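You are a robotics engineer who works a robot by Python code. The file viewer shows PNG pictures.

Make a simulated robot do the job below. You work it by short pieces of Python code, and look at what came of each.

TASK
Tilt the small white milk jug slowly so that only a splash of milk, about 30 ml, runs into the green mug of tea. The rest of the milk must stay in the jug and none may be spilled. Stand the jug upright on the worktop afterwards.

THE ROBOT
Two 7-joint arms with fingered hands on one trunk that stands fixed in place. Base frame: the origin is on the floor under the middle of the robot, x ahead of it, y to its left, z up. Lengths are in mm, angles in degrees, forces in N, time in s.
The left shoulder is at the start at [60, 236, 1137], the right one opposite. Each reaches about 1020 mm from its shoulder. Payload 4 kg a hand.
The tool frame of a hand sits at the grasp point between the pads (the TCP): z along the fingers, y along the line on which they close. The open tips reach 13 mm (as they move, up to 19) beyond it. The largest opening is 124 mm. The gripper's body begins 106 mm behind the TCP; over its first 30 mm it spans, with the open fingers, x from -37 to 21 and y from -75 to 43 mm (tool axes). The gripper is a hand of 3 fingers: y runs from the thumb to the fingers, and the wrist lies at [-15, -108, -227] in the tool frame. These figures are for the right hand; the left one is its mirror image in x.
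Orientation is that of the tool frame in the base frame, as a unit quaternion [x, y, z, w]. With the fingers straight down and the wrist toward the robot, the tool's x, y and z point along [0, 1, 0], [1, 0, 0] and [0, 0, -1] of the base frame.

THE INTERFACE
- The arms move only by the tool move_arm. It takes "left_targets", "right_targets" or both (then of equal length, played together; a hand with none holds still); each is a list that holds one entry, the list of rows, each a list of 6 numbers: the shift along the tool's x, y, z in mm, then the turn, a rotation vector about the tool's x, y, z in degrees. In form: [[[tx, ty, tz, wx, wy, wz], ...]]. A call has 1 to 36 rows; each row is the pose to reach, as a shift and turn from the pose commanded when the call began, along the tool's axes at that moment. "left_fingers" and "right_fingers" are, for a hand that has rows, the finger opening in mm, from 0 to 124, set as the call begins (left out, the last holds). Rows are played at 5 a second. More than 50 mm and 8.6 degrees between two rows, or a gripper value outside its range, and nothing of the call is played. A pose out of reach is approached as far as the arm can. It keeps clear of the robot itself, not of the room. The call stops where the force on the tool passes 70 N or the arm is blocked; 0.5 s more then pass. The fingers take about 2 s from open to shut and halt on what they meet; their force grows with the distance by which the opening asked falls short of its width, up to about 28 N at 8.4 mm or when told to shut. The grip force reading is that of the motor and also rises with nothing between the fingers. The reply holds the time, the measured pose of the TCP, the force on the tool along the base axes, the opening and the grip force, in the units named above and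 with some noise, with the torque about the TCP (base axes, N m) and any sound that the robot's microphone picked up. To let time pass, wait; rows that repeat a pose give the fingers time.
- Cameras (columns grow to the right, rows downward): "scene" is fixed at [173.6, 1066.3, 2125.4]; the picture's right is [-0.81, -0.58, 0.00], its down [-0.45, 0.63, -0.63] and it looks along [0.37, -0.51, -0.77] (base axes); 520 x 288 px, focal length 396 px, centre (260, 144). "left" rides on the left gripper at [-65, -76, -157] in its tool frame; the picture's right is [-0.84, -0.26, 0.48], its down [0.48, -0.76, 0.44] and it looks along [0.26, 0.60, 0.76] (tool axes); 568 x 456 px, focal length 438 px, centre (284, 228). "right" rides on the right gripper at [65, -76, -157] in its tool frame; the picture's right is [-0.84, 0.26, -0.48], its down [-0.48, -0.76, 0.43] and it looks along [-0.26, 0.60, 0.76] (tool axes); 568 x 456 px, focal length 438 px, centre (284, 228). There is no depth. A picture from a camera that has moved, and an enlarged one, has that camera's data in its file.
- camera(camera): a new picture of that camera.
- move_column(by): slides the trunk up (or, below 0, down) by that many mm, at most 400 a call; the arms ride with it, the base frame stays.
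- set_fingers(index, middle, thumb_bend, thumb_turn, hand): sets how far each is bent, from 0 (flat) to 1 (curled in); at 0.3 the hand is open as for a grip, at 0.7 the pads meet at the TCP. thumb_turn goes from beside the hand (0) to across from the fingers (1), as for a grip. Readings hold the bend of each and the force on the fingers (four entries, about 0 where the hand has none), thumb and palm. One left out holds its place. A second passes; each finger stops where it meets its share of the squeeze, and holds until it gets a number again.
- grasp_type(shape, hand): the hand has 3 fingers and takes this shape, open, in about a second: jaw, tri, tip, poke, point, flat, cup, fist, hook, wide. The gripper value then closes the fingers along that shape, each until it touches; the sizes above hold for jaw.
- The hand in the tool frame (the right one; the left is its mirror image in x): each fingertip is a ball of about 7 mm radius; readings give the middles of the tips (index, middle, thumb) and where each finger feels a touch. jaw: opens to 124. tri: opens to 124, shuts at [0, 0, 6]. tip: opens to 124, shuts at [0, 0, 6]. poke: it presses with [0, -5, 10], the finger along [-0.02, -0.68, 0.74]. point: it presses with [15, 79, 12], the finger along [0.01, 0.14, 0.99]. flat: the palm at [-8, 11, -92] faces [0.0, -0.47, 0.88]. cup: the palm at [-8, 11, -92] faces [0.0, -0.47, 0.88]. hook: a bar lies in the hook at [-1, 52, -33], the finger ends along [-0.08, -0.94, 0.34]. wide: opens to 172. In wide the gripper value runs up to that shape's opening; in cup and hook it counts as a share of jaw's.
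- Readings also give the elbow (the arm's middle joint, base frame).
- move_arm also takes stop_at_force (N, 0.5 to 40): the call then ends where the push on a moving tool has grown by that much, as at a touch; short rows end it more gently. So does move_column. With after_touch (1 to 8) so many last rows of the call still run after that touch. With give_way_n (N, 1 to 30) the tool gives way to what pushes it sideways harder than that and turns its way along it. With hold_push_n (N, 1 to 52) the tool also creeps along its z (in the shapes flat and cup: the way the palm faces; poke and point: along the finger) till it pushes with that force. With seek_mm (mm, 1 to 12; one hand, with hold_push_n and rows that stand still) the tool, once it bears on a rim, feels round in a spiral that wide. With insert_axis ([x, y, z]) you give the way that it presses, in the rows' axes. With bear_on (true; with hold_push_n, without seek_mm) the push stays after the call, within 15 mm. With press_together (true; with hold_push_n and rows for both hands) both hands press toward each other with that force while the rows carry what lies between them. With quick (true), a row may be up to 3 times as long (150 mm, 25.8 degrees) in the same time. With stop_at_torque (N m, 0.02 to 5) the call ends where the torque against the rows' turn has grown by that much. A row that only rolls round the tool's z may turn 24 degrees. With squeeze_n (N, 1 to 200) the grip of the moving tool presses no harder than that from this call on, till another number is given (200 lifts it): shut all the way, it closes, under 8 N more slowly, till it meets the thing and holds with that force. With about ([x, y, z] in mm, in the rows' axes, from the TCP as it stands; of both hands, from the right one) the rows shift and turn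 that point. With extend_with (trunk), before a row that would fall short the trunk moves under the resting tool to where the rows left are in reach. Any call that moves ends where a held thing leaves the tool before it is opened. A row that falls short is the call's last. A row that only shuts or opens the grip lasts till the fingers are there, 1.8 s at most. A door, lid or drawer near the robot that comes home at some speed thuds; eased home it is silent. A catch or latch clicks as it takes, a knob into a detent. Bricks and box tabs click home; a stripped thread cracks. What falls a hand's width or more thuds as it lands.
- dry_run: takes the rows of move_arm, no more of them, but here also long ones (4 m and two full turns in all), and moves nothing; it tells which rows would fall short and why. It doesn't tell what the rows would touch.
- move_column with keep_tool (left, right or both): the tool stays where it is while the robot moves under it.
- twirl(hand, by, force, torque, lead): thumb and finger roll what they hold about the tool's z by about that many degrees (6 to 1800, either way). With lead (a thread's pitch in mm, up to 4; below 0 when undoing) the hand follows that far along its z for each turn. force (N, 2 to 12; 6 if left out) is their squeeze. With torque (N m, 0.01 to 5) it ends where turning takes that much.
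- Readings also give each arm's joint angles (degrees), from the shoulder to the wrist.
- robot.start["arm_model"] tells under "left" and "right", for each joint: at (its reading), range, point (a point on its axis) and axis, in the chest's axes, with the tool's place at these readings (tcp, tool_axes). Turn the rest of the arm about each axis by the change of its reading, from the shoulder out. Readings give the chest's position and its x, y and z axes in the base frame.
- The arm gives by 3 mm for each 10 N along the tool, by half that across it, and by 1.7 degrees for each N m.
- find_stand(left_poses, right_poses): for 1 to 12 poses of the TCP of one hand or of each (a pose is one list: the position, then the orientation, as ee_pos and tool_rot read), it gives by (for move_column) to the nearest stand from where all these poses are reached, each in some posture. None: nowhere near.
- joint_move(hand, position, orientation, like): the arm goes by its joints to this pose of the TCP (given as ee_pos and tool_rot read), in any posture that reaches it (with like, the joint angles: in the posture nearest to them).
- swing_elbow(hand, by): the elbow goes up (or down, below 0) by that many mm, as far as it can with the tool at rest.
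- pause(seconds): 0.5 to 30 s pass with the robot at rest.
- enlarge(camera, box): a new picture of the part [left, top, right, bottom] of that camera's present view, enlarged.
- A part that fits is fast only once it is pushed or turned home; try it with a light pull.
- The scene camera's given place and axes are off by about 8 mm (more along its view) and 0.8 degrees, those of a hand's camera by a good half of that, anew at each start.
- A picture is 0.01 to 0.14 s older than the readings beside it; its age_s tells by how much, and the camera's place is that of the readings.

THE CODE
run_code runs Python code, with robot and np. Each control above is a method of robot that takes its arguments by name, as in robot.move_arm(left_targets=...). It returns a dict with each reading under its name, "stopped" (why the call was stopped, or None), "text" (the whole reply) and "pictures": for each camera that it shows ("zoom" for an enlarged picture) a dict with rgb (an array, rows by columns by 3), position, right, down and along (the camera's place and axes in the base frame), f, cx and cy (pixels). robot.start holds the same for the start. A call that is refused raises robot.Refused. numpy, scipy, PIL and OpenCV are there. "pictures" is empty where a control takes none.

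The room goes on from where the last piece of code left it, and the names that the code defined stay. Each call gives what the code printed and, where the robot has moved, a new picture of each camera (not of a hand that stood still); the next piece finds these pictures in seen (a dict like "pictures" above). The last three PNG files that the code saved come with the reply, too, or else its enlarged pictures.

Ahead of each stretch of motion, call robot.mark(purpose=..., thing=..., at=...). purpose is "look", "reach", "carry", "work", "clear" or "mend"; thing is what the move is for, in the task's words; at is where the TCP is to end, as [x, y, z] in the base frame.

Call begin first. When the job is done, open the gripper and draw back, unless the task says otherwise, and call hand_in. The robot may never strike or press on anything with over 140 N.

Request:
begin()

```text
The code runs in /workdir/runs/start0.
time: 0.0
left_ee_pos: [460.2, 526.0, 1236.9]
left_tool_rot: [0.708, 0.707, -0.001, -0.001]
left_contact_force: [0.1, -0.7, -0.1]
left_ft_torque: [0.02, 0.01, 0.03]
left_finger_gap: 123.7
left_grip_force: 0.1
left_shape: jaw
left_bend: [0.3, 0.3, 0.3, 0.98]
left_finger forces: [0.0, 0.1, 0.0, 0.0, 0.1, 0.0]
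left_fingertips: [[-7.9, 69.5, 4.7], [9.1, 69.4, 5.0], [-0.5, -69.0, 2.4]]
left_joint angles: [17.7, -10.7, -10.9, 104.3, 1.5, 44.9, -36.6]
left_elbow: [21.5, 367.7, 1512.3]
right_ee_pos: [520.4, 11.2, 1311.3]
right_tool_rot: [0.706, 0.708, -0.001, -0.001]
right_contact_force: [0.2, -1.0, -0.6]
right_ft_torque: [0.01, 0.02, 0.0]
right_finger_gap: 123.6
right_grip_force: 0.1
right_shape: jaw
right_bend: [0.3, 0.3, 0.3, 0.98]
right_finger forces: [0.0, 0.0, 0.0, 0.0, 0.0, 0.0]
right_fingertips: [[8.1, 68.5, 5.0], [-8.9, 68.8, 5.3], [0.0, -68.6, 1.7]]
right_joint angles: [-43.7, 14.1, 1.8, 94.2, -44.5, 63.3, 56.5]
right_elbow: [157.8, -279.2, 1524.6]
trunk travel left (down, up): [-500.0, 90.0]
chest position: [0.6, 0.8, 1136.0]
chest axes: [[1.0, 0.0004, -0.001], [-0.0004, 1.0, -0.0009], [0.001, 0.0009, 1.0]]
at 0 s; pictures: scene, right, left
```

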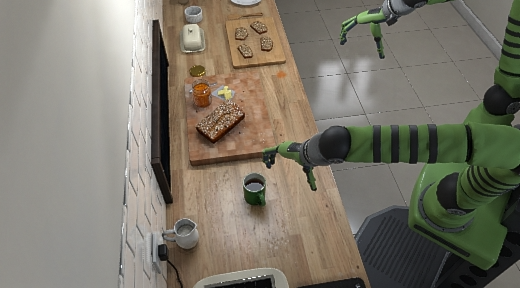

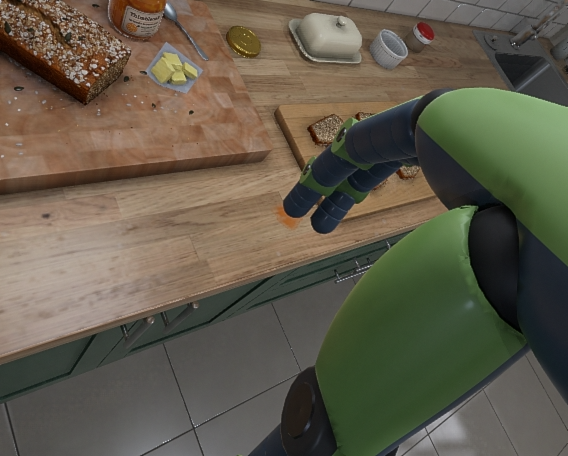

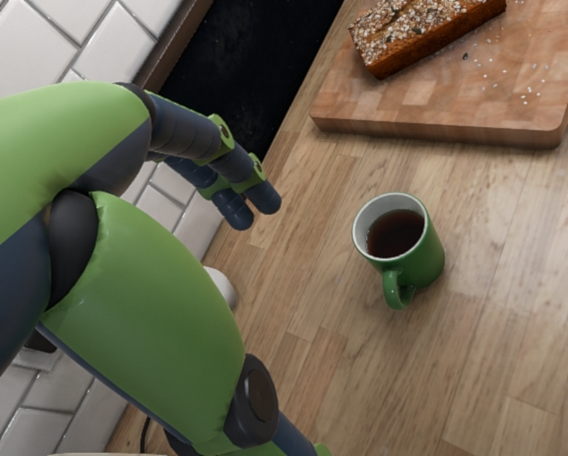

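```python
import json
for k,v in robot.start.items():
    if k not in ('pictures','text'):
        print(k, v)
for k,p in robot.start['pictures'].items():
    print(k, {a:(b if a!='rgb' else b.shape) for a,b in p.items()})
z1=robot.enlarge(camera='scene', box=[150,200,230,270])
z2=robot.enlarge(camera='scene', box=[220,160,290,220])
z3=robot.enlarge(camera='left', box=[330,175,470,320])
for z in (z1,z2,z3):
    p=z['pictures']['zoom']; print({a:(b if a!='rgb' else b.shape) for a,b in p.items()})
```

```text
stopped None
time 0.0
left_ee_pos [460.2, 526.0, 1236.9]
left_tool_rot [0.708, 0.707, -0.001, -0.001]
left_contact_force [0.1, -0.7, -0.1]
left_ft_torque [0.02, 0.01, 0.03]
left_finger_gap 123.7
left_grip_force 0.1
left_shape jaw
left_bend [0.3, 0.3, 0.3, 0.98]
left_finger forces [0.0, 0.1, 0.0, 0.0, 0.1, 0.0]
left_fingertips [[-7.9, 69.5, 4.7], [9.1, 69.4, 5.0], [-0.5, -69.0, 2.4]]
left_joint angles [17.7, -10.7, -10.9, 104.3, 1.5, 44.9, -36.6]
left_elbow [21.5, 367.7, 1512.3]
right_ee_pos [520.4, 11.2, 1311.3]
right_tool_rot [0.706, 0.708, -0.001, -0.001]
right_contact_force [0.2, -1.0, -0.6]
right_ft_torque [0.01, 0.02, 0.0]
right_finger_gap 123.6
right_grip_force 0.1
right_shape jaw
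right_bend [0.3, 0.3, 0.3, 0.98]
right_finger forces [0.0, 0.0, 0.0, 0.0, 0.0, 0.0]
right_fingertips [[8.1, 68.5, 5.0], [-8.9, 68.8, 5.3], [0.0, -68.6, 1.7]]
right_joint angles [-43.7, 14.1, 1.8, 94.2, -44.5, 63.3, 56.5]
right_elbow [157.8, -279.2, 1524.6]
trunk travel left (down, up) [-500.0, 90.0]
chest position [0.6, 0.8, 1136.0]
chest axes [[1.0, 0.0004, -0.001], [-0.0004, 1.0, -0.0009], [0.001, 0.0009, 1.0]]
arm_model {'left': {'at': [17.71, -10.72, -10.9, 104.34, 1.54, 44.91, -36.62], 'range': [[-129.0, 129.0], [-84.0, 118.0], [-147.0, 147.0], [2.0, 147.0], [-164.0, 164.0], [-115.0, 115.0], [-172.0, 172.0]], 'point': [[59.0, 175.7, -161.1], [58.8, 234.6, 0.6], [37.6, 268.3, 113.0], [21.9, 367.0, 375.7], [127.9, 432.8, 385.1], [349.9, 539.3, 328.7], [392.1, 539.3, 272.8]], 'axis': [[-0.001, 0.342, 0.9397], [-0.3039, 0.8952, -0.3261], [0.1781, -0.2829, -0.9425], [-0.4753, 0.8139, -0.3342], [-0.8789, -0.4216, 0.2233], [-0.4763, 0.8028, -0.3587], [-0.6026, -0.001, 0.798]], 'slides': [False, False, False, False, False, False, False], 'tcp': [457.7, 524.4, 102.1], 'tool_axes': [[-0.0004, 1.0, 0.001], [1.0, 0.0004, 0.001], [0.001, 0.001, -1.0]]}, 'right': {'at': [-43.68, 14.08, 1.84, 94.18, -44.54, 63.31, 56.45], 'range': [[-129.0, 129.0], [-84.0, 118.0], [-147.0, 147.0], [2.0, 147.0], [-164.0, 164.0], [-115.0, 115.0], [-172.0, 172.0]], 'point': [[59.0, -177.5, -161.5], [58.8, -236.6, 0.1], [79.7, -257.6, 115.7], [155.1, -277.6, 385.7], [242.8, -193.8, 416.5], [410.6, -5.7, 401.3], [452.8, -5.6, 345.5]], 'axis': [[0.001, 0.3438, -0.9391], [-0.6909, 0.6791, 0.2479], [0.175, -0.1756, 0.9688], [-0.7131, 0.6559, 0.2477], [0.6643, 0.745, -0.0602], [-0.6654, 0.5528, -0.5016], [0.6025, 0.0011, -0.7981]], 'slides': [False, False, False, False, False, False, False], 'tcp': [518.4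, 9.7, 174.7], 'tool_axes': [[-0.0004, 1.0, 0.001], [1.0, 0.0004, 0.0009], [0.0009, 0.001, -1.0]]}}
scene {'position': array([ 173.6, 1066.3, 2125.4]), 'right': array([-0.8115, -0.5843,  0.    ]), 'down': array([-0.4516,  0.6273, -0.6345]), 'along': array([ 0.3707, -0.5149, -0.773 ]), 'f': 395.6, 'cx': 260.0, 'cy': 144.0, 'age_s': 0.098, 'rgb': (288, 520, 3)}
right {'position': array([ 444.8,   77.6, 1467.2]), 'right': array([ 0.2566, -0.8372,  0.483 ]), 'down': array([-0.7606, -0.4833, -0.4336]), 'along': array([ 0.5964, -0.2561, -0.7607]), 'f': 437.7, 'cx': 284.0, 'cy': 228.0, 'age_s': 0.038, 'rgb': (456, 568, 3)}
left {'position': array([ 385.3,  462.5, 1392.5]), 'right': array([-0.2575, -0.8382, -0.4807]), 'down': array([-0.7603,  0.4829, -0.4346]), 'along': array([ 0.5964,  0.2536, -0.7616]), 'f': 437.7, 'cx': 284.0, 'cy': 228.0, 'age_s': 0.023, 'rgb': (456, 568, 3)}
{'position': array([ 173.6, 1066.3, 2125.4]), 'right': array([-0.8115, -0.5843,  0.    ]), 'down': array([-0.4516,  0.6273, -0.6345]), 'along': array([ 0.3707, -0.5149, -0.773 ]), 'f': 1627.8, 'cx': 548.0, 'cy': -230.4, 'age_s': 0.098, 'rgb': (288, 520, 3)}
{'position': array([ 173.6, 1066.3, 2125.4]), 'right': array([-0.8115, -0.5843,  0.    ]), 'down': array([-0.4516,  0.6273, -0.6345]), 'along': array([ 0.3707, -0.5149, -0.773 ]), 'f': 1899.1, 'cx': 284.0, 'cy': -76.8, 'age_s': 0.098, 'rgb': (288, 520, 3)}
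{'position': array([ 385.3,  462.5, 1392.5]), 'right': array([-0.2575, -0.8382, -0.4807]), 'down': array([-0.7603,  0.4829, -0.4346]), 'along': array([ 0.5964,  0.2536, -0.7616]), 'f': 1376.6, 'cx': -80.8, 'cy': 166.7, 'age_s': 0.023, 'rgb': (456, 568, 3)}
at 0 s; pictures: 002_zoom.png, 003_zoom.png, 004_zoom.png
```

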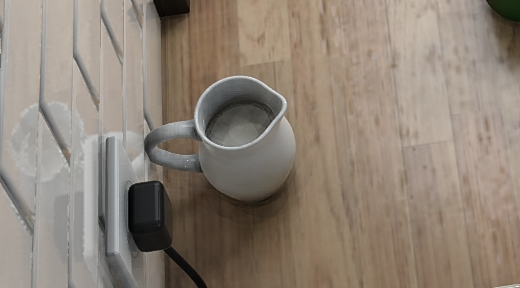

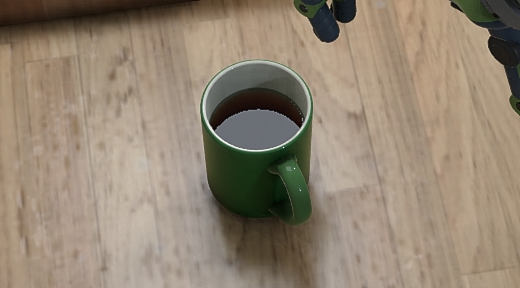

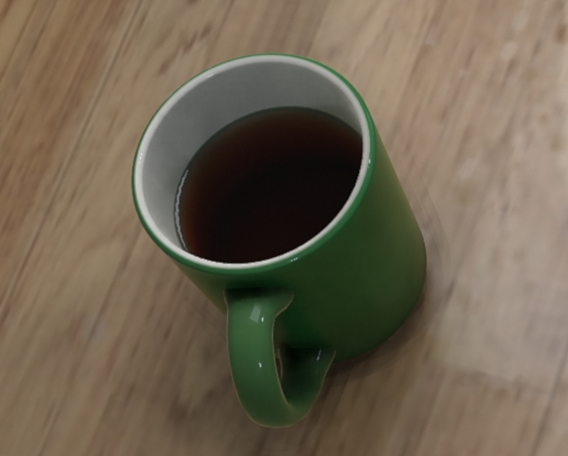

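```python
import numpy as np, cv2
from PIL import Image
from scipy.spatial.transform import Rotation as Rot
from scipy.optimize import least_squares
def ray(p,u,v):
    d=p['along']+p['right']*(u-p['cx'])/p['f']+p['down']*(v-p['cy'])/p['f']
    return np.array(p['position'],float), d/np.linalg.norm(d)
def proj(p,X):
    X=np.atleast_2d(X)-p['position']
    z=X@p['along']
    return np.stack([p['cx']+p['f']*(X@p['right'])/z, p['cy']+p['f']*(X@p['down'])/z],1)
def onz(p,u,v,z):
    o,d=ray(p,u,v); return o+d*(z-o[2])/d[2]
def tri(obs):
    A=np.zeros((3,3));b=np.zeros(3)
    for p,u,v in obs:
        o,d=ray(p,u,v);M=np.eye(3)-np.outer(d,d);A+=M;b+=M@o
    X=np.linalg.solve(A,b)
    return X,[round(float(np.linalg.norm(np.cross(X-ray(p,u,v)[0],ray(p,u,v)[1]))),1) for p,u,v in obs]
def save(p,name,s=2,gamma=1.0):
    im=p['rgb'] if isinstance(p,dict) else p
    im=(255*(im/255.)**gamma).astype(np.uint8)
    Image.fromarray(im).resize((int(im.shape[1]*s),int(im.shape[0]*s)),Image.BICUBIC).save(name)
S0=robot.start['pictures']['scene'];L0=robot.start['pictures']['left'];R0=robot.start['pictures']['right']
ZJ=z1['pictures']['zoom'];ZM=z2['pictures']['zoom'];ZML=z3['pictures']['zoom']
print('mug rim', tri([(ZM,257,106),(ZML,254,163)]))
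save(S0,'s0.png',3);save(L0,'l0.png',2);save(R0,'r0.png',2)
```

```text
mug rim (array([ 614.54033487,  481.35475217, 1026.69062477]), [5.2, 5.2])
at 0 s; pictures: s0.png, l0.png, r0.png
```

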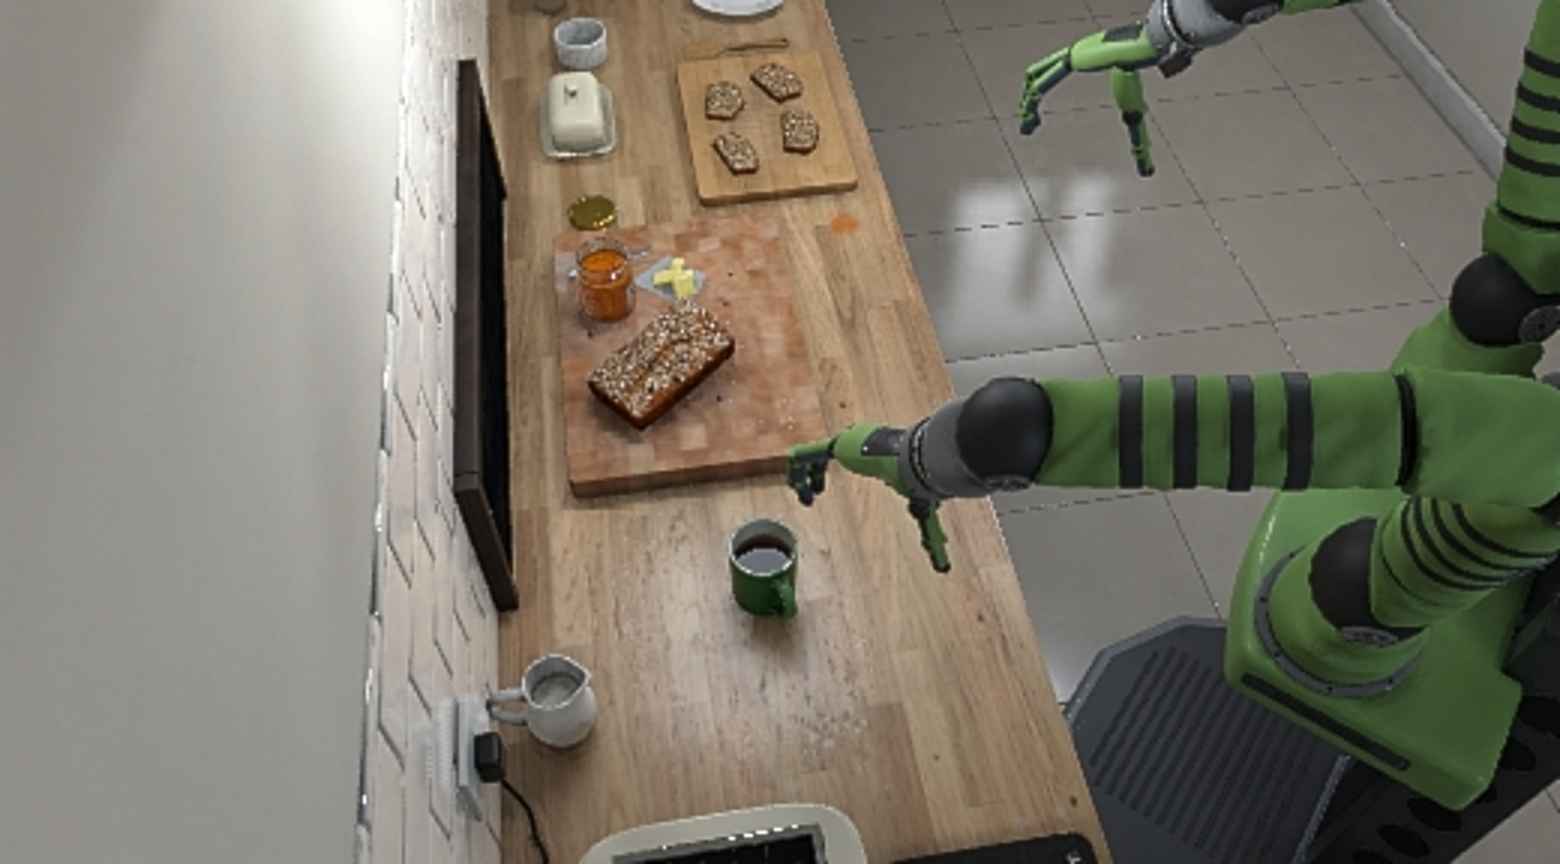

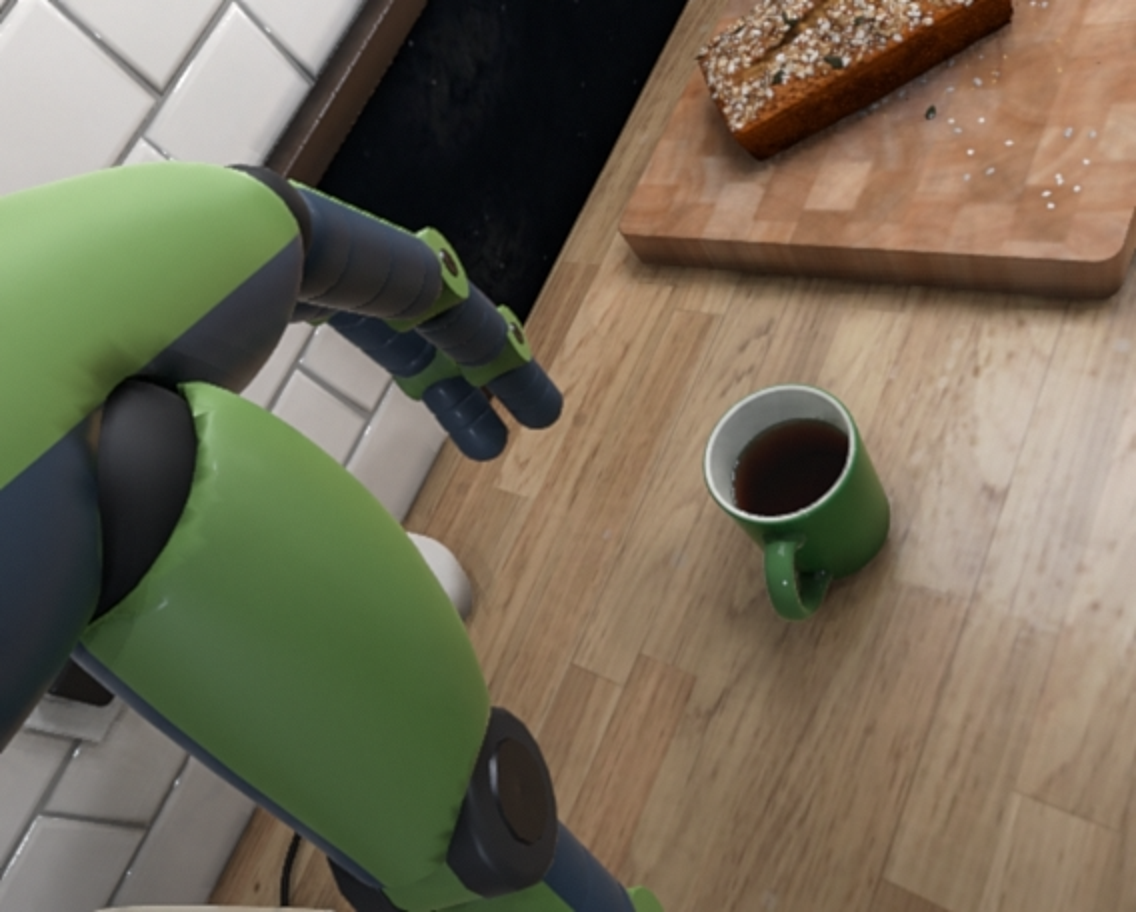

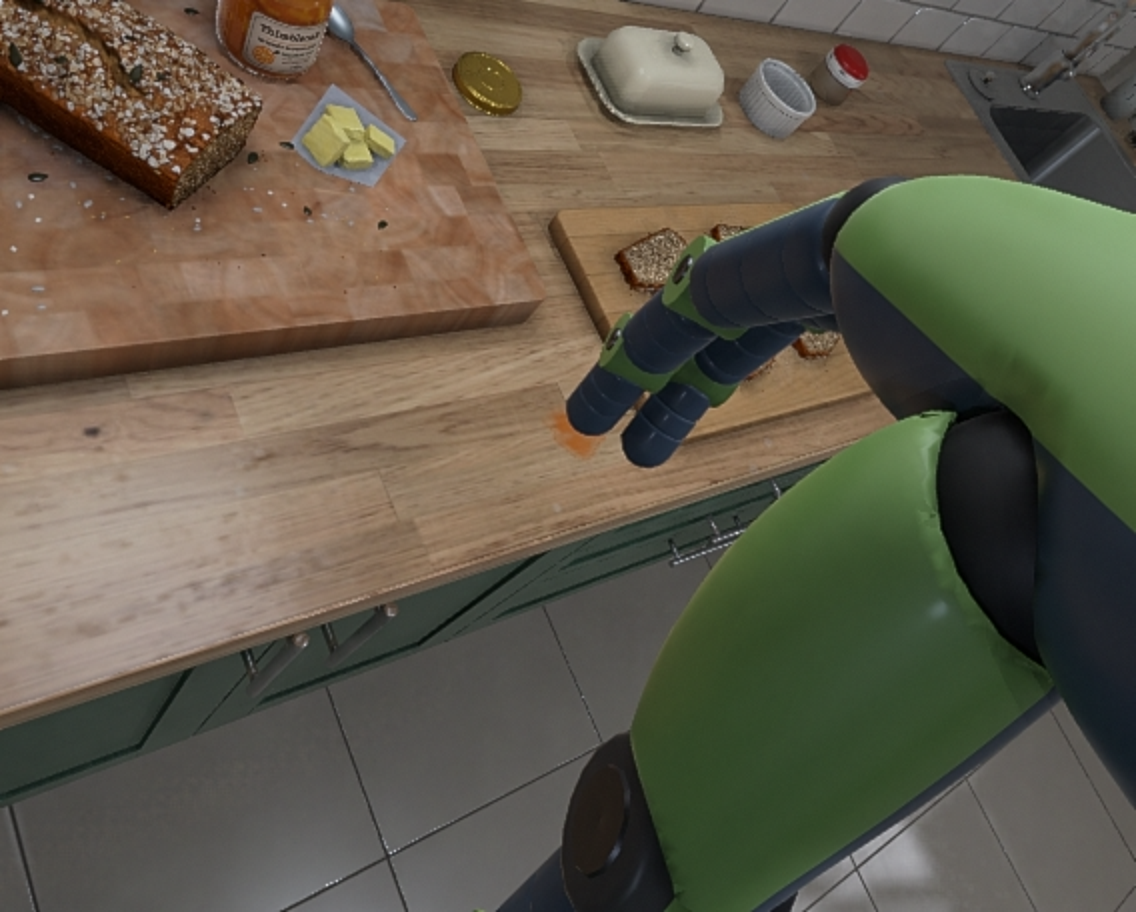

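```python
def zoom(cam,box):
    return robot.enlarge(camera=cam,box=box)['pictures']['zoom']
ZA=zoom('scene',[245,140,332,196])
ZB=zoom('scene',[320,12,407,62])
ZC=zoom('scene',[175,112,262,170])
for n,p in (('za',ZA),('zb',ZB),('zc',ZC)):
    save(p,n+'.png',2); print(p['f'],p['cx'],p['cy'])
```

```text
2034.7 113.4 20.6
2278.9 -336.2 760.3
1964.5 466.1 158.9
at 0 s; pictures: za.png, zb.png, zc.png
```

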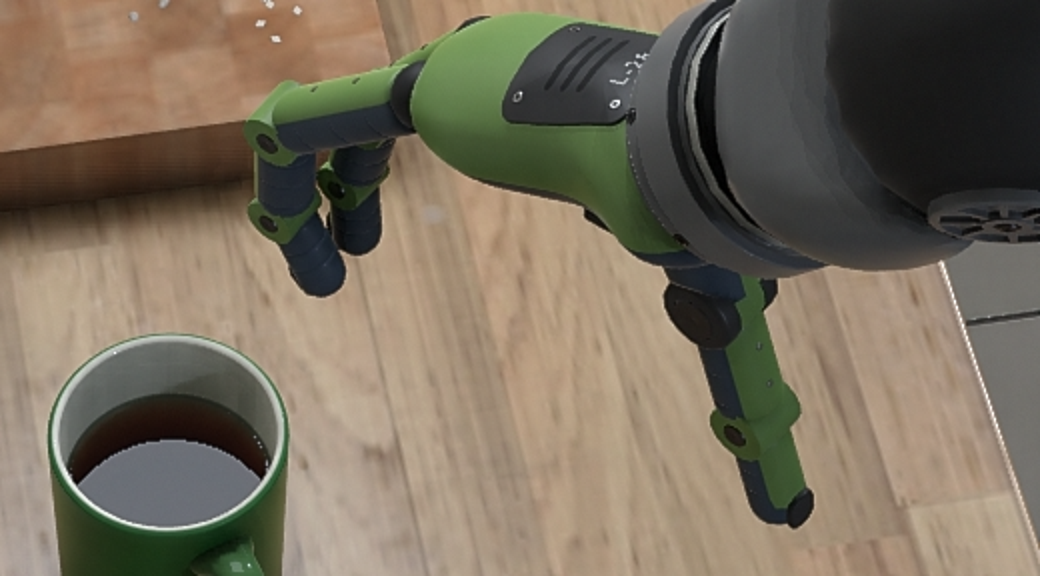

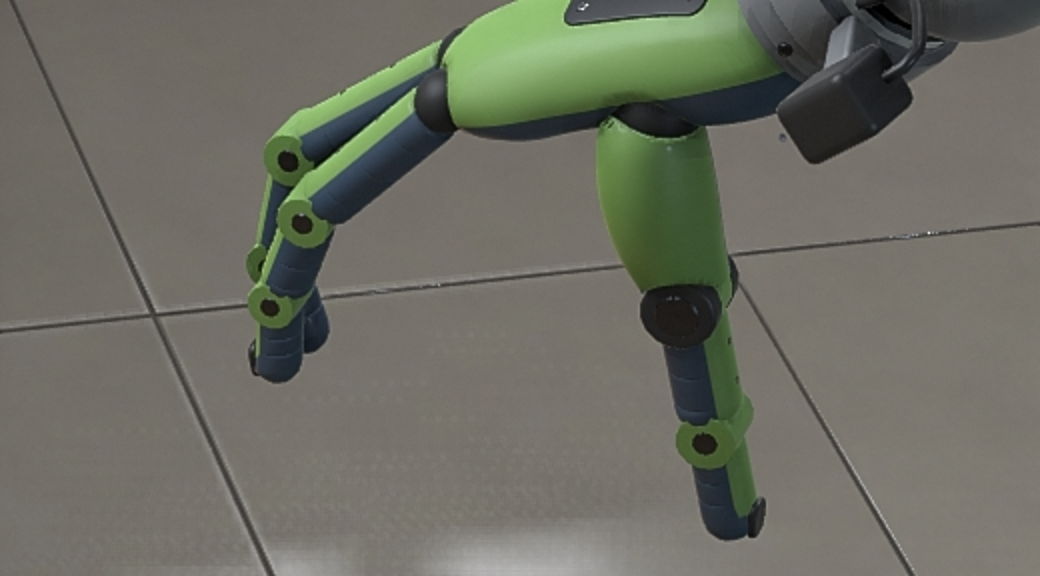

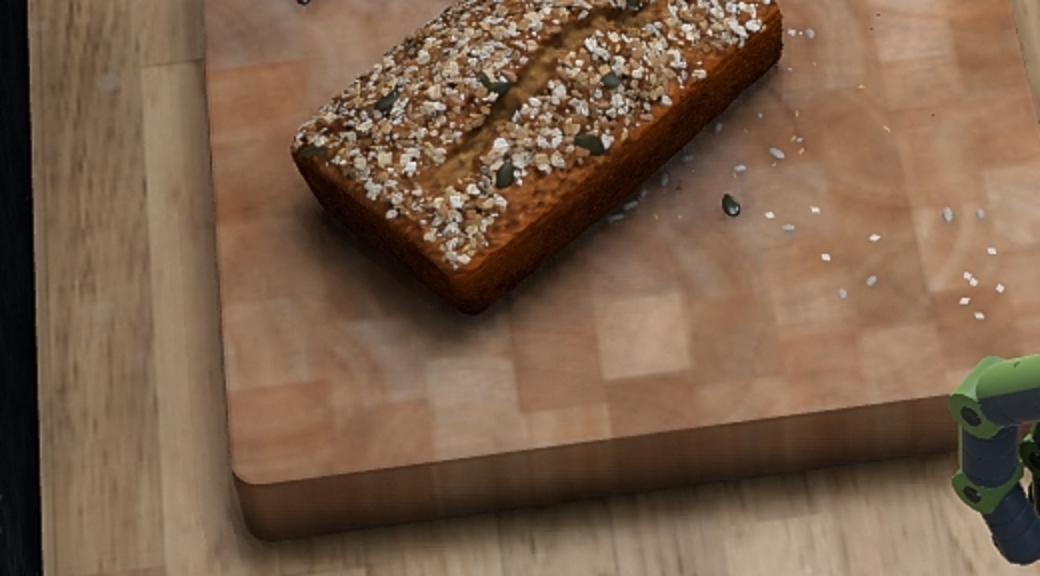

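```python
st=robot.start
def tips(st,h):
    R=Rot.from_quat(st[h+'_tool_rot']).as_matrix(); P=np.array(st[h+'_ee_pos'])
    return np.array(st[h+'_fingertips'])@R.T+P
TL=tips(st,'left');TR=tips(st,'right')
print(proj(ZA,TL)*2, proj(ZB,TR)*2, proj(L0,TL)*2, proj(R0,TR)*2,sep='\n')
print('seed',tri([(ZC,731/2,205/2),(L0,931/2,112/2),(R0,37/2,177/2)]))
print('seed',tri([(L0,931/2,112/2),(R0,37/2,177/2)]))
print('seed',tri([(ZC,731/2,205/2),(L0,931/2,112/2)]))
print('crumb',tri([(ZC,980/2,316/2),(L0,1051/2,205/2)]))
print('board corner',tri([(ZC,262/2,540/2),(L0,643/2,263/2)]))
print('orange',tri([(S0,843/3,224/3),(R0,578/2,433/2)]))
ZL1=zoom('left',[290,20,568,200]); save(ZL1,'zl1.png',2)
ZR1=zoom('right',[0,60,280,260]); save(ZR1,'zr1.png',2)
ZD=zoom('scene',[225,60,312,150]); save(ZD,'zd.png',3)
```

```text
[[342.50407153 269.94812615]
 [306.76850437 312.14934282]
 [768.13563237 537.27604566]]
[[271.50872656 405.93093455]
 [298.00586655 377.2590713 ]
 [722.65183459 556.48307024]]
[[ 542.22945862  403.98757892]
 [ 488.39822937  437.41679616]
 [ 702.41826983 1048.61072827]]
[[ 598.59072291  410.37346693]
 [ 652.34274574  442.34394691]
 [ 453.24247797 1046.66722817]]
seed (array([821.31136617, 301.17580072, 963.74542831]), [8.5, 8.1, 0.7])
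seed (array([826.41958572, 304.62984803, 952.8790671 ]), [1.8, 1.8])
seed (array([820.33056078, 302.12600754, 965.56764019]), [8.3, 8.3])
crumb (array([704.97679462, 295.45810096, 974.09316023]), [7.6, 7.6])
board corner (array([883.16661649, 509.07701173, 926.70601605]), [7.1, 7.1])
orange (array([ 897.05580043, -106.74955717,  935.11086577]), [7.3, 7.3])
at 0 s; pictures: zl1.png, zr1.png, zd.png
```

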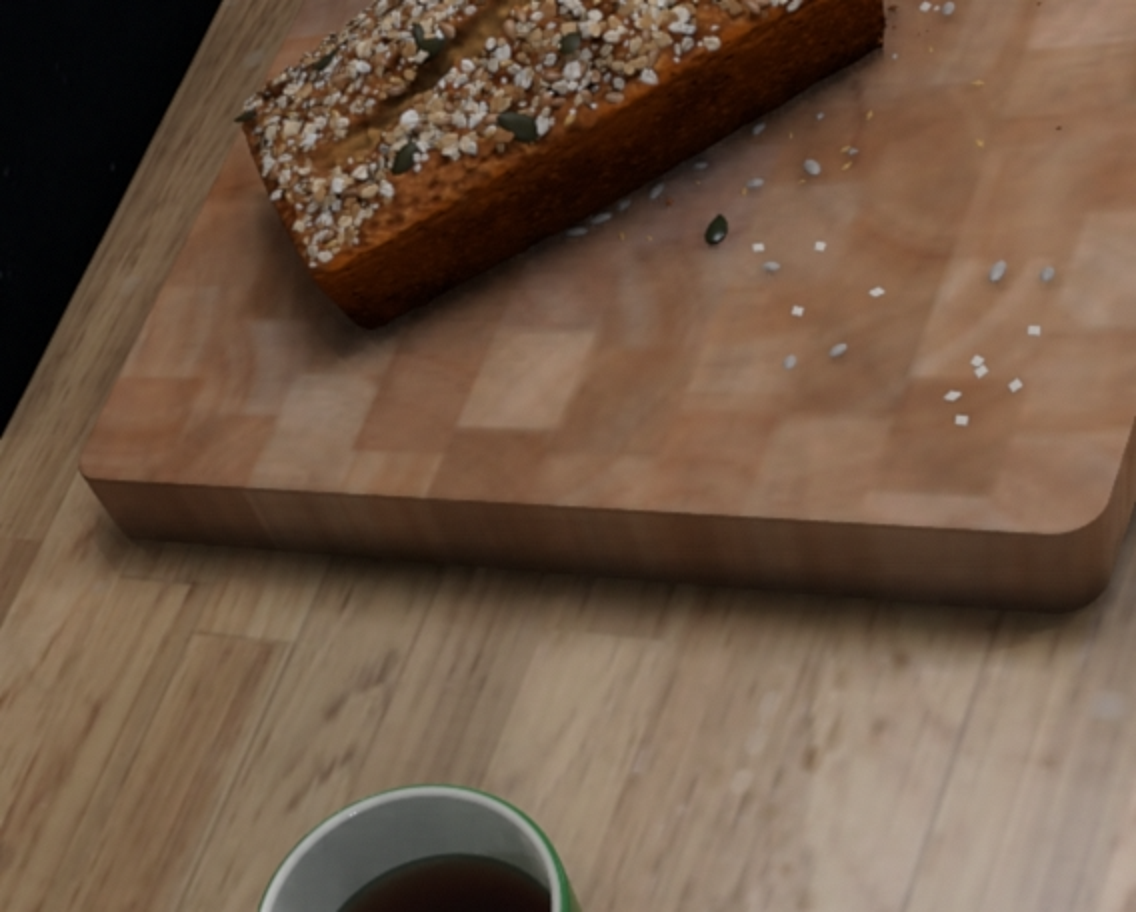

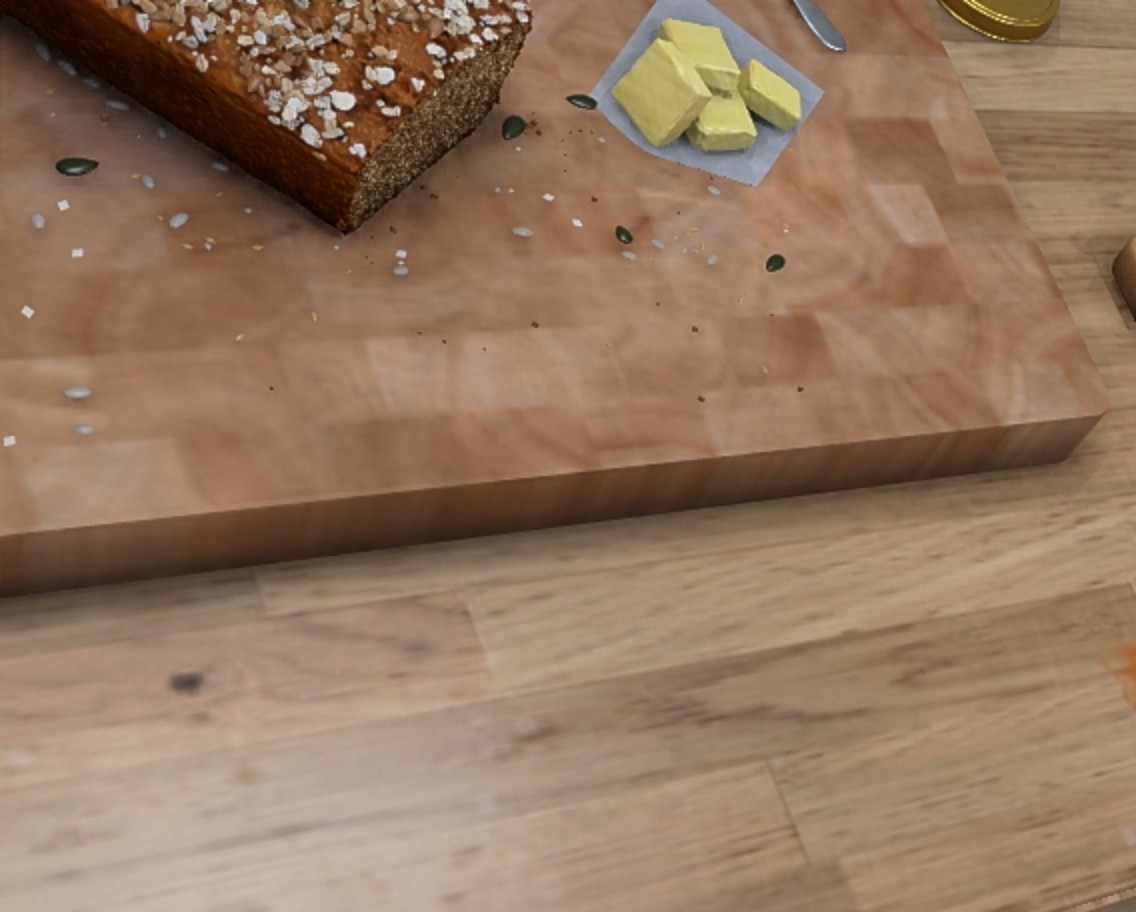

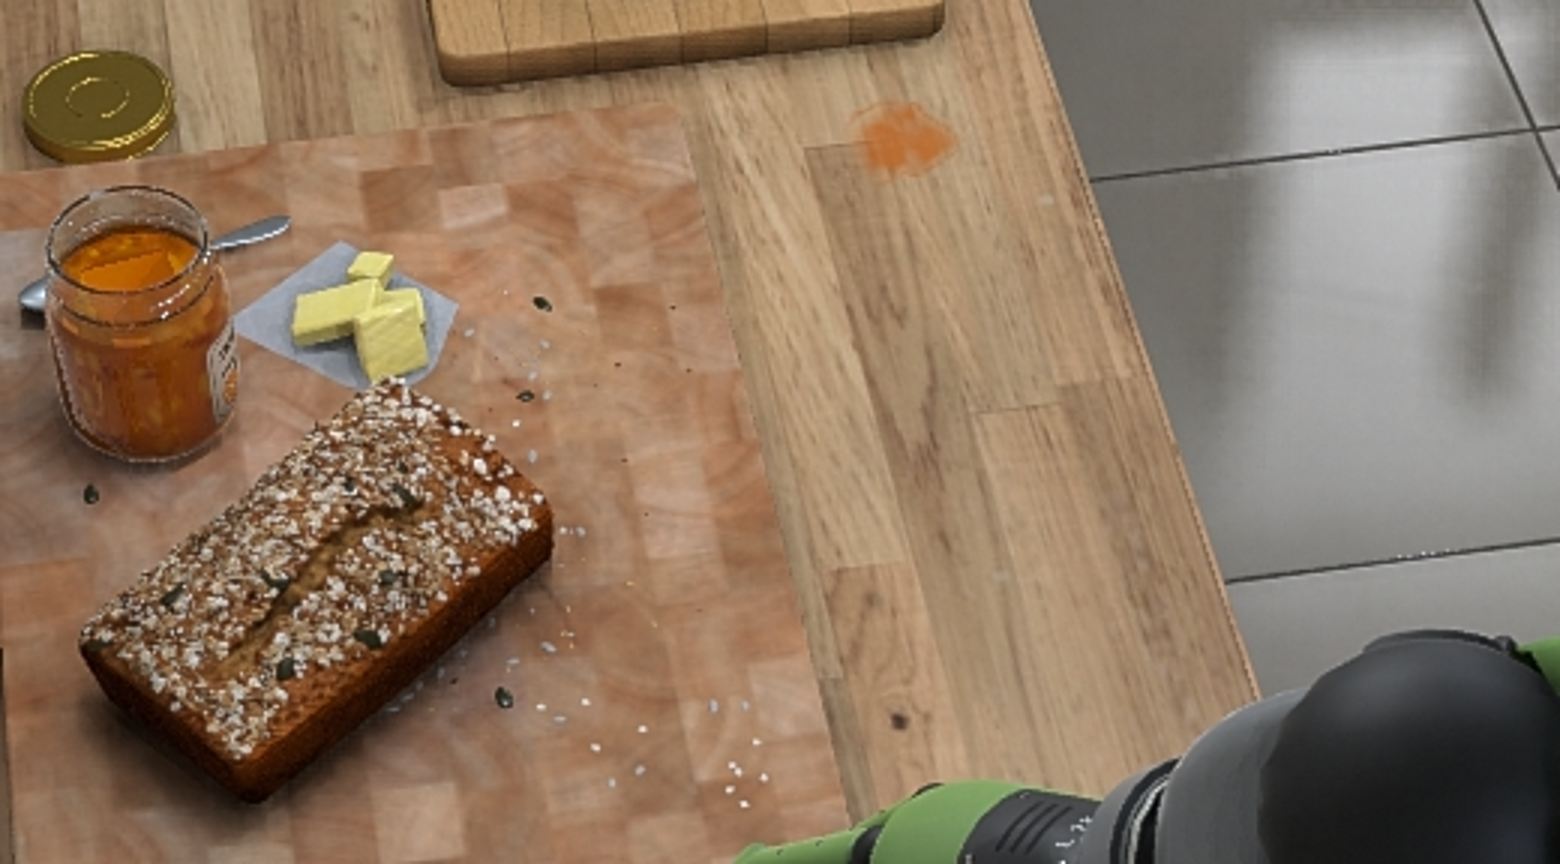

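```python
def corr(p,c):
    B=np.stack([p['right'],p['down'],p['along']],1)
    U,_,Vt=np.linalg.svd(B);B=U@Vt
    B2=B@Rot.from_rotvec(np.radians(c[3:6])).as_matrix()
    q=dict(p); q['position']=np.array(p['position'])+B@c[:3]
    q['right'],q['down'],q['along']=B2[:,0],B2[:,1],B2[:,2]
    return q
# observations: (cam, pic, u, v, scale)
known=[('s',ZA,356,229,2,TL[0]),('s',ZA,320,270,2,TL[1]),('s',ZA,773,499,2,TL[2]),
       ('s',ZB,278,358,2,TR[0]),('s',ZB,306,329,2,TR[1]),('s',ZB,726,516,2,TR[2]),
       ('l',L0,537,403,2,TL[0]),('l',L0,481,435,2,TL[1]),('r',R0,592,410,2,TR[0]),('r',R0,648,441,2,TR[1])]
ties=[('b',[('s',ZC,731,205,2),('l',ZL1,716,229,2),('r',ZR1,76,166,2)]),
('b',[('s',ZC,770,215,2),('l',ZL1,758,247,2),('r',ZR1,64,205,2)]),
('b',[('s',ZC,815,210,2),('l',ZL1,820,246,2),('r',ZR1,77,253,2)]),
('b',[('s',ZC,875,238,2),('l',ZL1,877,292,2),('r',ZR1,27,312,2)]),
('b',[('s',ZC,992,251,2),('l',ZL1,1034,330,2),('r',ZR1,10,441,2)]),
('b',[('s',ZC,948,215,2),('l',ZL1,998,271,2),('r',ZR1,77,393,2)]),
('b',[('s',ZC,980,316,2),('l',ZL1,962,420,2)]),
('b',[('s',ZC,826,257,2),('l',ZL1,797,311,2)]),
('b',[('s',ZC,842,294,2),('l',ZL1,790,361,2)]),
('b',[('s',ZC,934,115,2),('l',ZL1,1058,127,2),('r',ZR1,272,388,2)]),
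('b',[('s',ZD,542,303,3),('r',ZR1,775,263,2)]),
('b',[('s',ZD,526,396,3),('r',ZR1,624,235,2)]),
('b',[('s',ZD,673,307,3),('r',ZR1,800,389,2)]),
('b',[('s',ZD,459,305,3),('r',ZR1,758,186,2)]),
('b',[('s',ZD,342,241,3),('r',ZR1,823,93,2)]),
('t',[('s',ZD,899,720,3),('r',ZR1,187,682,2)]),
('t',[('s',ZD,1000,576,3),('r',ZR1,485,803,2)]),
('t',[('s',ZD,1047,200,3),('r',R0,557,508,2)]),
('t',[('s',ZA,435,214,2),('l',ZL1,1108,706,2)]),
('f',[('s',ZC,590,144,2),('l',ZL1,518,126,2)]),
('f',[('s',ZC,505,174,2),('l',ZL1,404,157,2)]),
('f',[('s',ZC,610,79,2),('l',ZL1,571,43,2)]),
('f',[('s',ZM,257.5,106,1),('l',ZML,253,163,1)]),
]
def BA(known,ties,verbose=True):
    X0=[tri([(p,u/s,v/s) for c,p,u,v,s in o])[0] for t,o in ties]
    def f(x):
        C={'s':x[0:6],'l':x[6:12],'r':x[12:18]}; zb,zt=x[18:20]; X=x[20:].reshape(-1,3)
        r=[x[0:3]/np.array([6,6,10]),x[3:6]/0.6,x[6:9]/3,x[9:12]/0.4,x[12:15]/3,x[15:18]/0.4]
        for c,p,u,v,s,P in known:
            q=corr(p,C[c]); d=np.linalg.norm(P-q['position'])
            r.append((proj(q,P)[0]-np.array([u,v])/s)*d/p['f']/1.2)
        for (t,o),P in zip(ties,X):
            for c,p,u,v,s in o:
                q=corr(p,C[c]); d=np.linalg.norm(P-q['position'])
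                r.append((proj(q,P)[0]-np.array([u,v])/s)*d/p['f']/0.7)
            if t=='b': r.append([(P[2]-zb)/0.7])
            if t=='t': r.append([(P[2]-zt)/0.3])
        return np.concatenate(r)
    x0=np.concatenate([np.zeros(18),[960,920],np.ravel(X0)])
    s=least_squares(f,x0,loss='soft_l1',x_scale='jac')
    x=s.x
    if verbose:
        print('s',x[:6].round(2),'l',x[6:12].round(2),'r',x[12:18].round(2),'zb,zt',x[18:20].round(1),'cost',s.cost, 'max',np.abs(s.fun).max())
        cov=np.linalg.inv(s.jac.T@s.jac); print('sd z',np.sqrt(np.diag(cov))[18:20])
    return {'s':x[0:6],'l':x[6:12],'r':x[12:18]},x[19],x[20:].reshape(-1,3)
CC,ZT,XX=BA(known,ties)
print(XX.round(1))
ZJ6=zoom('scene',[160,212,210,258]); save(ZJ6,'zj.png',3); print(ZJ6['f'],ZJ6['cx'],ZJ6['cy'])
ZE=zoom('scene',[130,190,380,288]); save(ZE,'ze.png',3)
ZF=zoom('left',[150,220,300,370]); save(ZF,'zf.png',2)
```

```text
s [-1.95 -1.88 -5.9  -0.64 -0.05  0.13] l [ 1.1   0.58 -1.62  0.07  0.13 -0.15] r [ 1.25 -0.84  1.97 -0.31  0.02 -0.35] zb,zt [950.  912.1] cost 7.912109495633362 max 1.3623525645248122
sd z [2.89610128 3.17442422]
[[ 826.2  301.3  950.3]
 [ 811.   295.8  949.9]
 [ 797.9  283.4  949.9]
 [ 770.3  281.4  949.9]
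 [ 729.2  260.2  949.8]
 [ 753.6  255.6  950.3]
 [ 714.2  289.6  950. ]
 [ 779.9  300.5  950. ]
 [ 764.1  311.5  950. ]
 [ 789.2  216.   950. ]
 [ 953.   108.3  950.1]
 [ 923.8  158.5  950.1]
 [ 904.    76.5  950.2]
 [ 983.4  129.6  949.9]
 [1051.1  128.6  950.1]
 [ 704.8  190.   912.1]
 [ 714.5   96.7  912.1]
 [ 826.6 -117.2  912.1]
 [ 635.8  298.7  912.1]
 [ 863.   338.8  997.4]
 [ 878.7  370.7  999.1]
 [ 872.1  314.3 1006. ]
 [ 621.6  481.9 1004.3]]
2477.0 729.6 -425.7
at 0 s; pictures: zj.png, ze.png, zf.png
```

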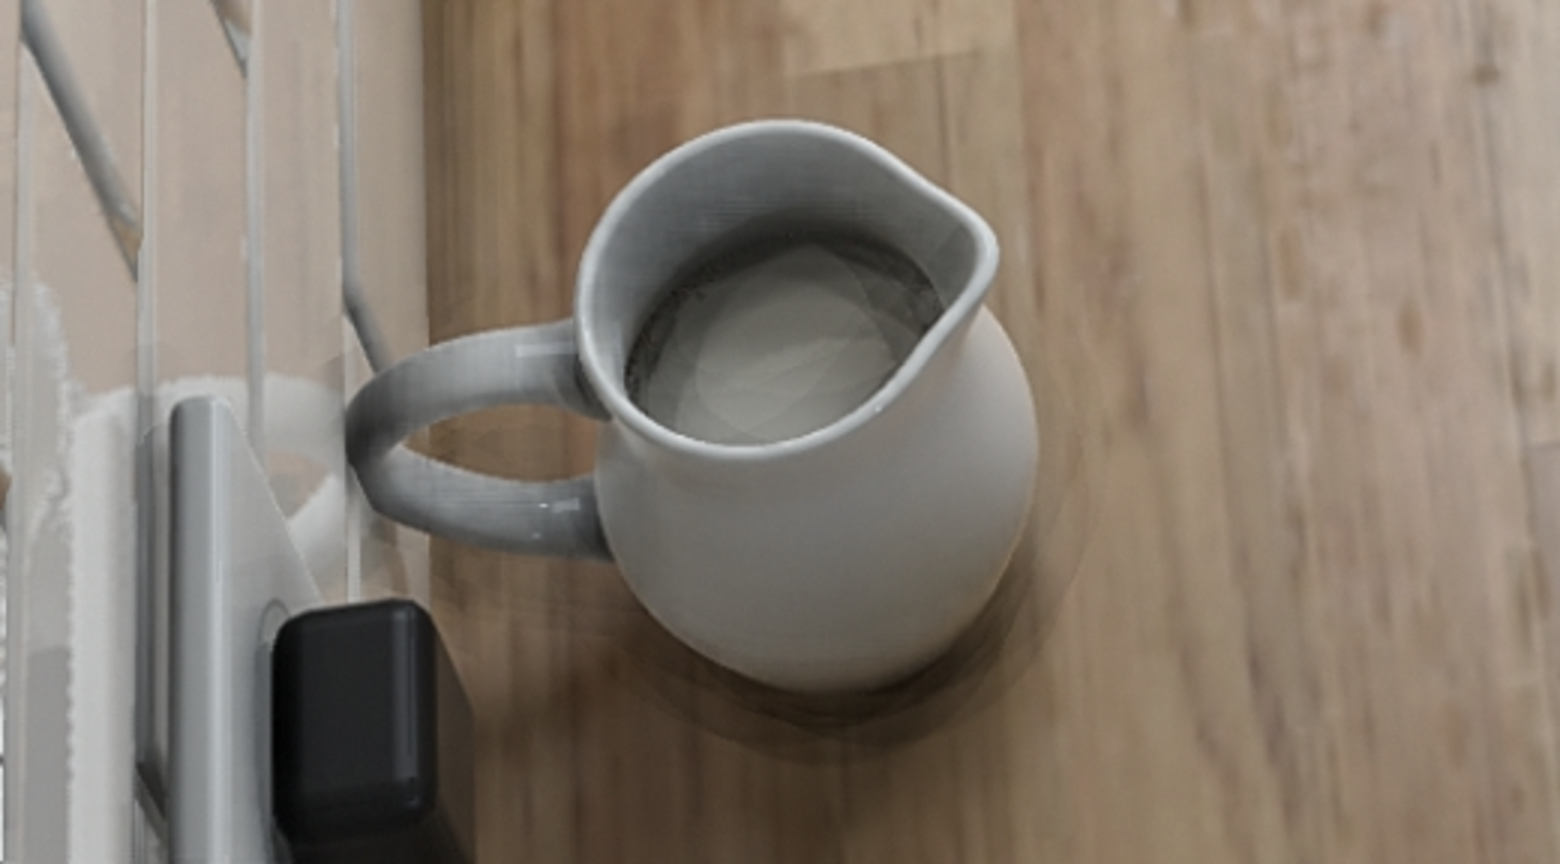

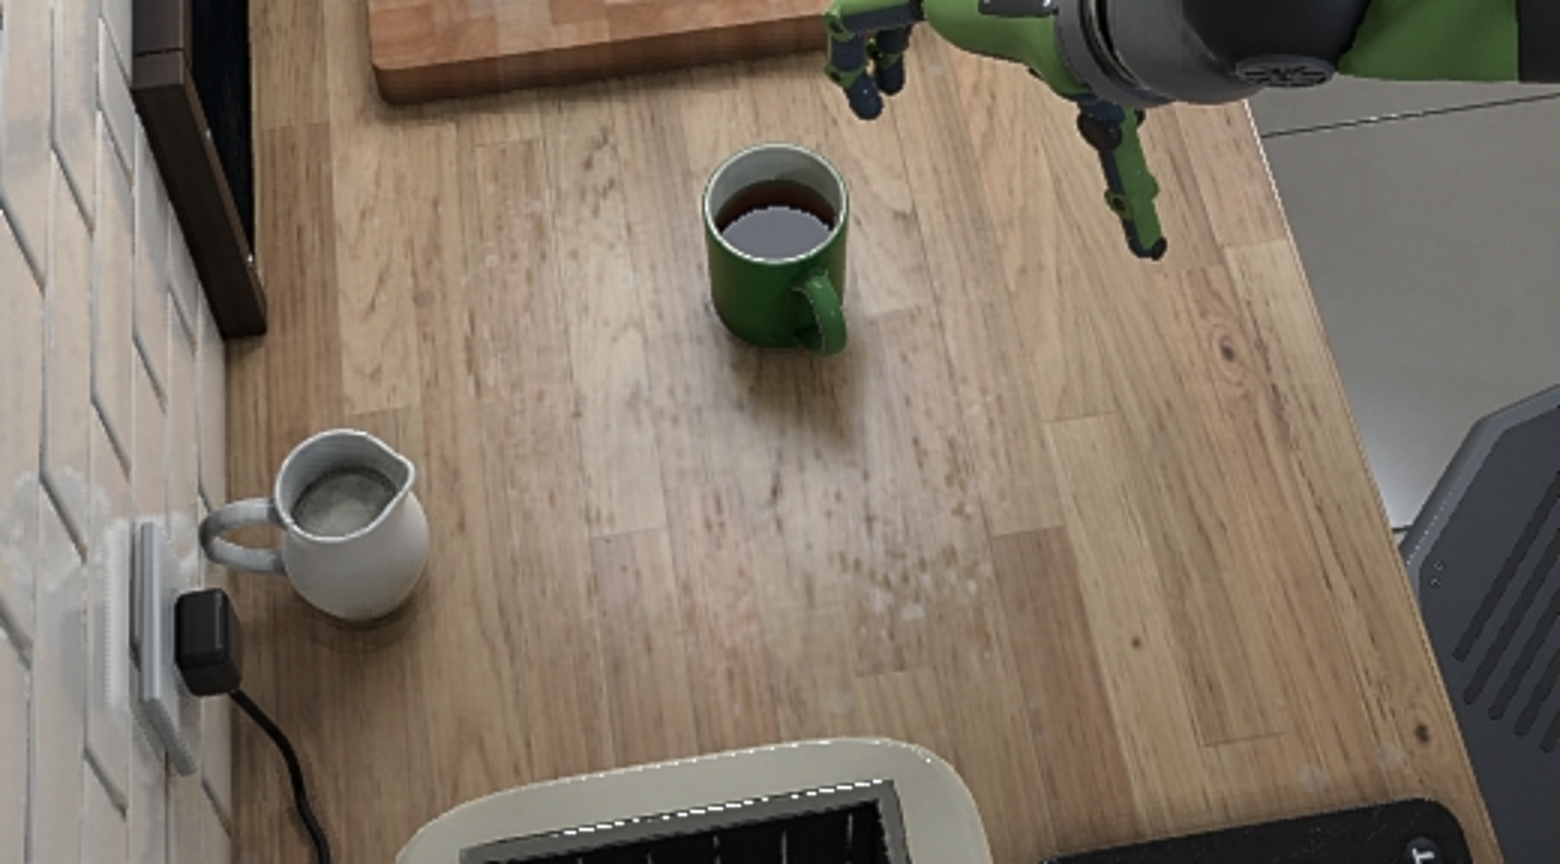

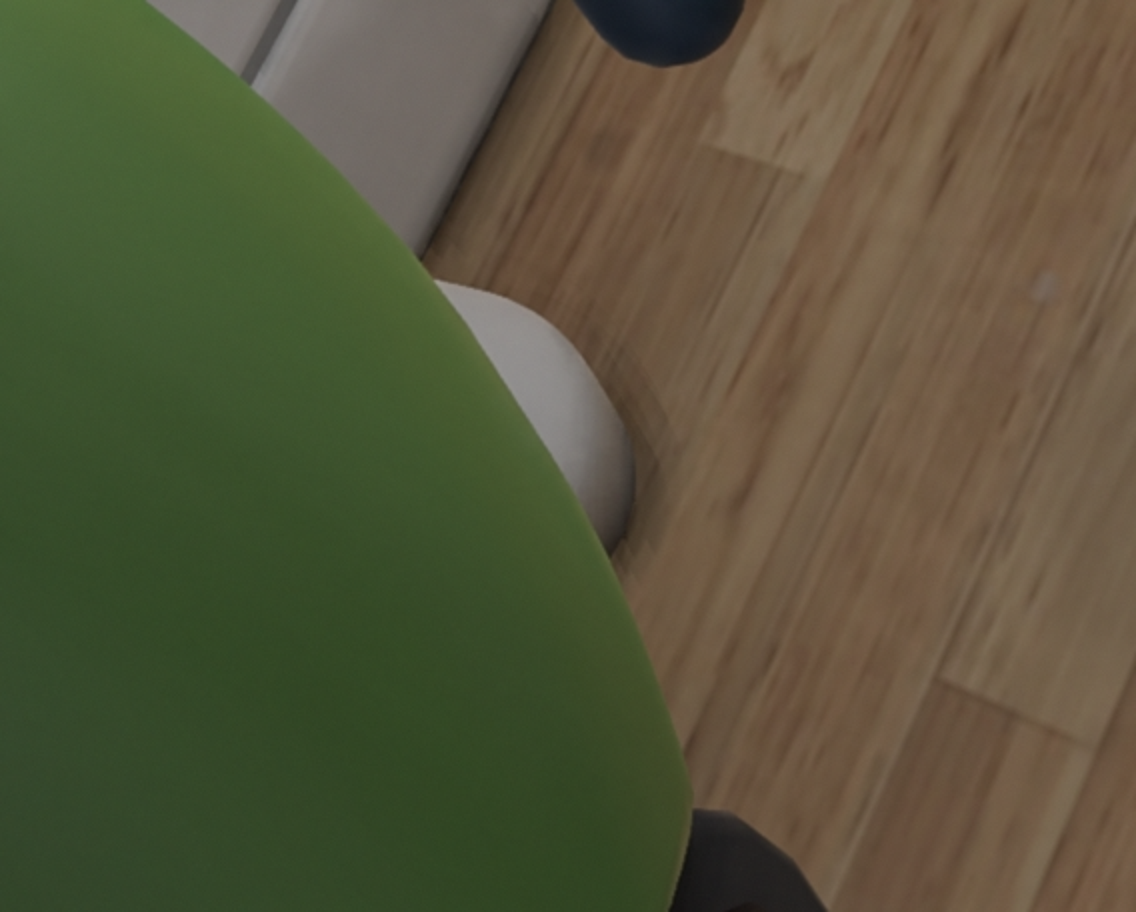

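```python
ties+= [('t',[('s',ZJ6,783,78,3),('l',ZF,702,143,2)]),('t',[('s',ZJ6,1017,45,3),('l',ZF,826,183,2)][:0] or [('s',ZE,424,298,3),('l',L0,555,333,2)])][:1]
ties+= [('t',[('s',ZE,592,540,3),('l',ZF,943,679,2)]),('t',[('s',ZE,666,527,3),('l',ZF,1092,746,2)])]
CC,ZT,XX=BA(known,ties)
print(XX[-3:])
E=corr(ZE,CC['s']);J=corr(ZJ6,CC['s'])
for n,u,v,z in [('wall1',228,400,ZT),('wall2',232,800,ZT),('edge1',1250,110,ZT),('edge2',1490,800,ZT),('tv foot',265,333,ZT),('toaster r',900,745,ZT+190),('toaster l',470,805,ZT+190),('toaster r',900,745,ZT+150),('toaster l',470,805,ZT+150),('tray',1420,800,ZT+10),('tray',1050,858,ZT+10),('board',385,103,ZT),('board',820,52,ZT)]:
    print(n,onz(E,u/3,v/3,z).round(0))
for h in (80,90,100,110):
    print(h,'rimc',onz(J,765/3,288/3,ZT+h).round(0),'spout',onz(J,995/3,245/3,ZT+h).round(0),'back',onz(J,582/3,335/3,ZT+h).round(0))
for h in (20,30,40):
    print(h,'belly',onz(J,818/3,470/3,ZT+h).round(0),np.linalg.norm(onz(J,597/3,490/3,ZT+h)-onz(J,1038/3,445/3,ZT+h)))
ZG=zoom('left',[0,330,300,456]); save(ZG,'zg.png',2)
ZH=zoom('scene',[180,240,380,288]); save(ZH,'zh.png',3)
```

```text
s [-1.02 -2.06 -6.07 -0.65 -0.1   0.17] l [ 1.94  0.3  -4.23 -0.01 -0.07 -0.12] r [ 1.28 -0.8   2.16 -0.31  0.04 -0.34] zb,zt [949.5 911.1] cost 9.93899449532859 max 1.6478827630035509
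sd z [2.66878874 2.78285212]
[[770.98599262 685.41386713 911.04997603]
 [613.30416736 663.15244163 911.03340409]
 [585.58732041 635.08515155 911.13237617]]
wall1 [830. 716. 911.]
wall2 [671. 878. 911.]
edge1 [466. 213. 911.]
edge2 [161. 512. 911.]
tv foot [843. 673. 911.]
toaster r [ 378.  724. 1101.]
toaster l [ 511.  850. 1101.]
toaster r [ 386.  711. 1061.]
toaster l [ 524.  842. 1061.]
tray [189. 537. 921.]
tray [323. 668. 921.]
board [895. 513. 911.]
board [703. 328. 911.]
80 rimc [708. 742. 991.] spout [681. 713. 991.] back [727. 766. 991.]
90 rimc [ 703.  745. 1001.] spout [ 677.  716. 1001.] back [ 722.  769. 1001.]
100 rimc [ 698.  748. 1011.] spout [ 672.  720. 1011.] back [ 717.  771. 1011.]
110 rimc [ 694.  750. 1021.] spout [ 668.  723. 1021.] back [ 712.  774. 1021.]
20 belly [704. 745. 931.] 76.42193864176178
30 belly [700. 748. 941.] 75.78525642060683
40 belly [696. 750. 951.] 75.14857419945169
at 0 s; pictures: zg.png, zh.png
```

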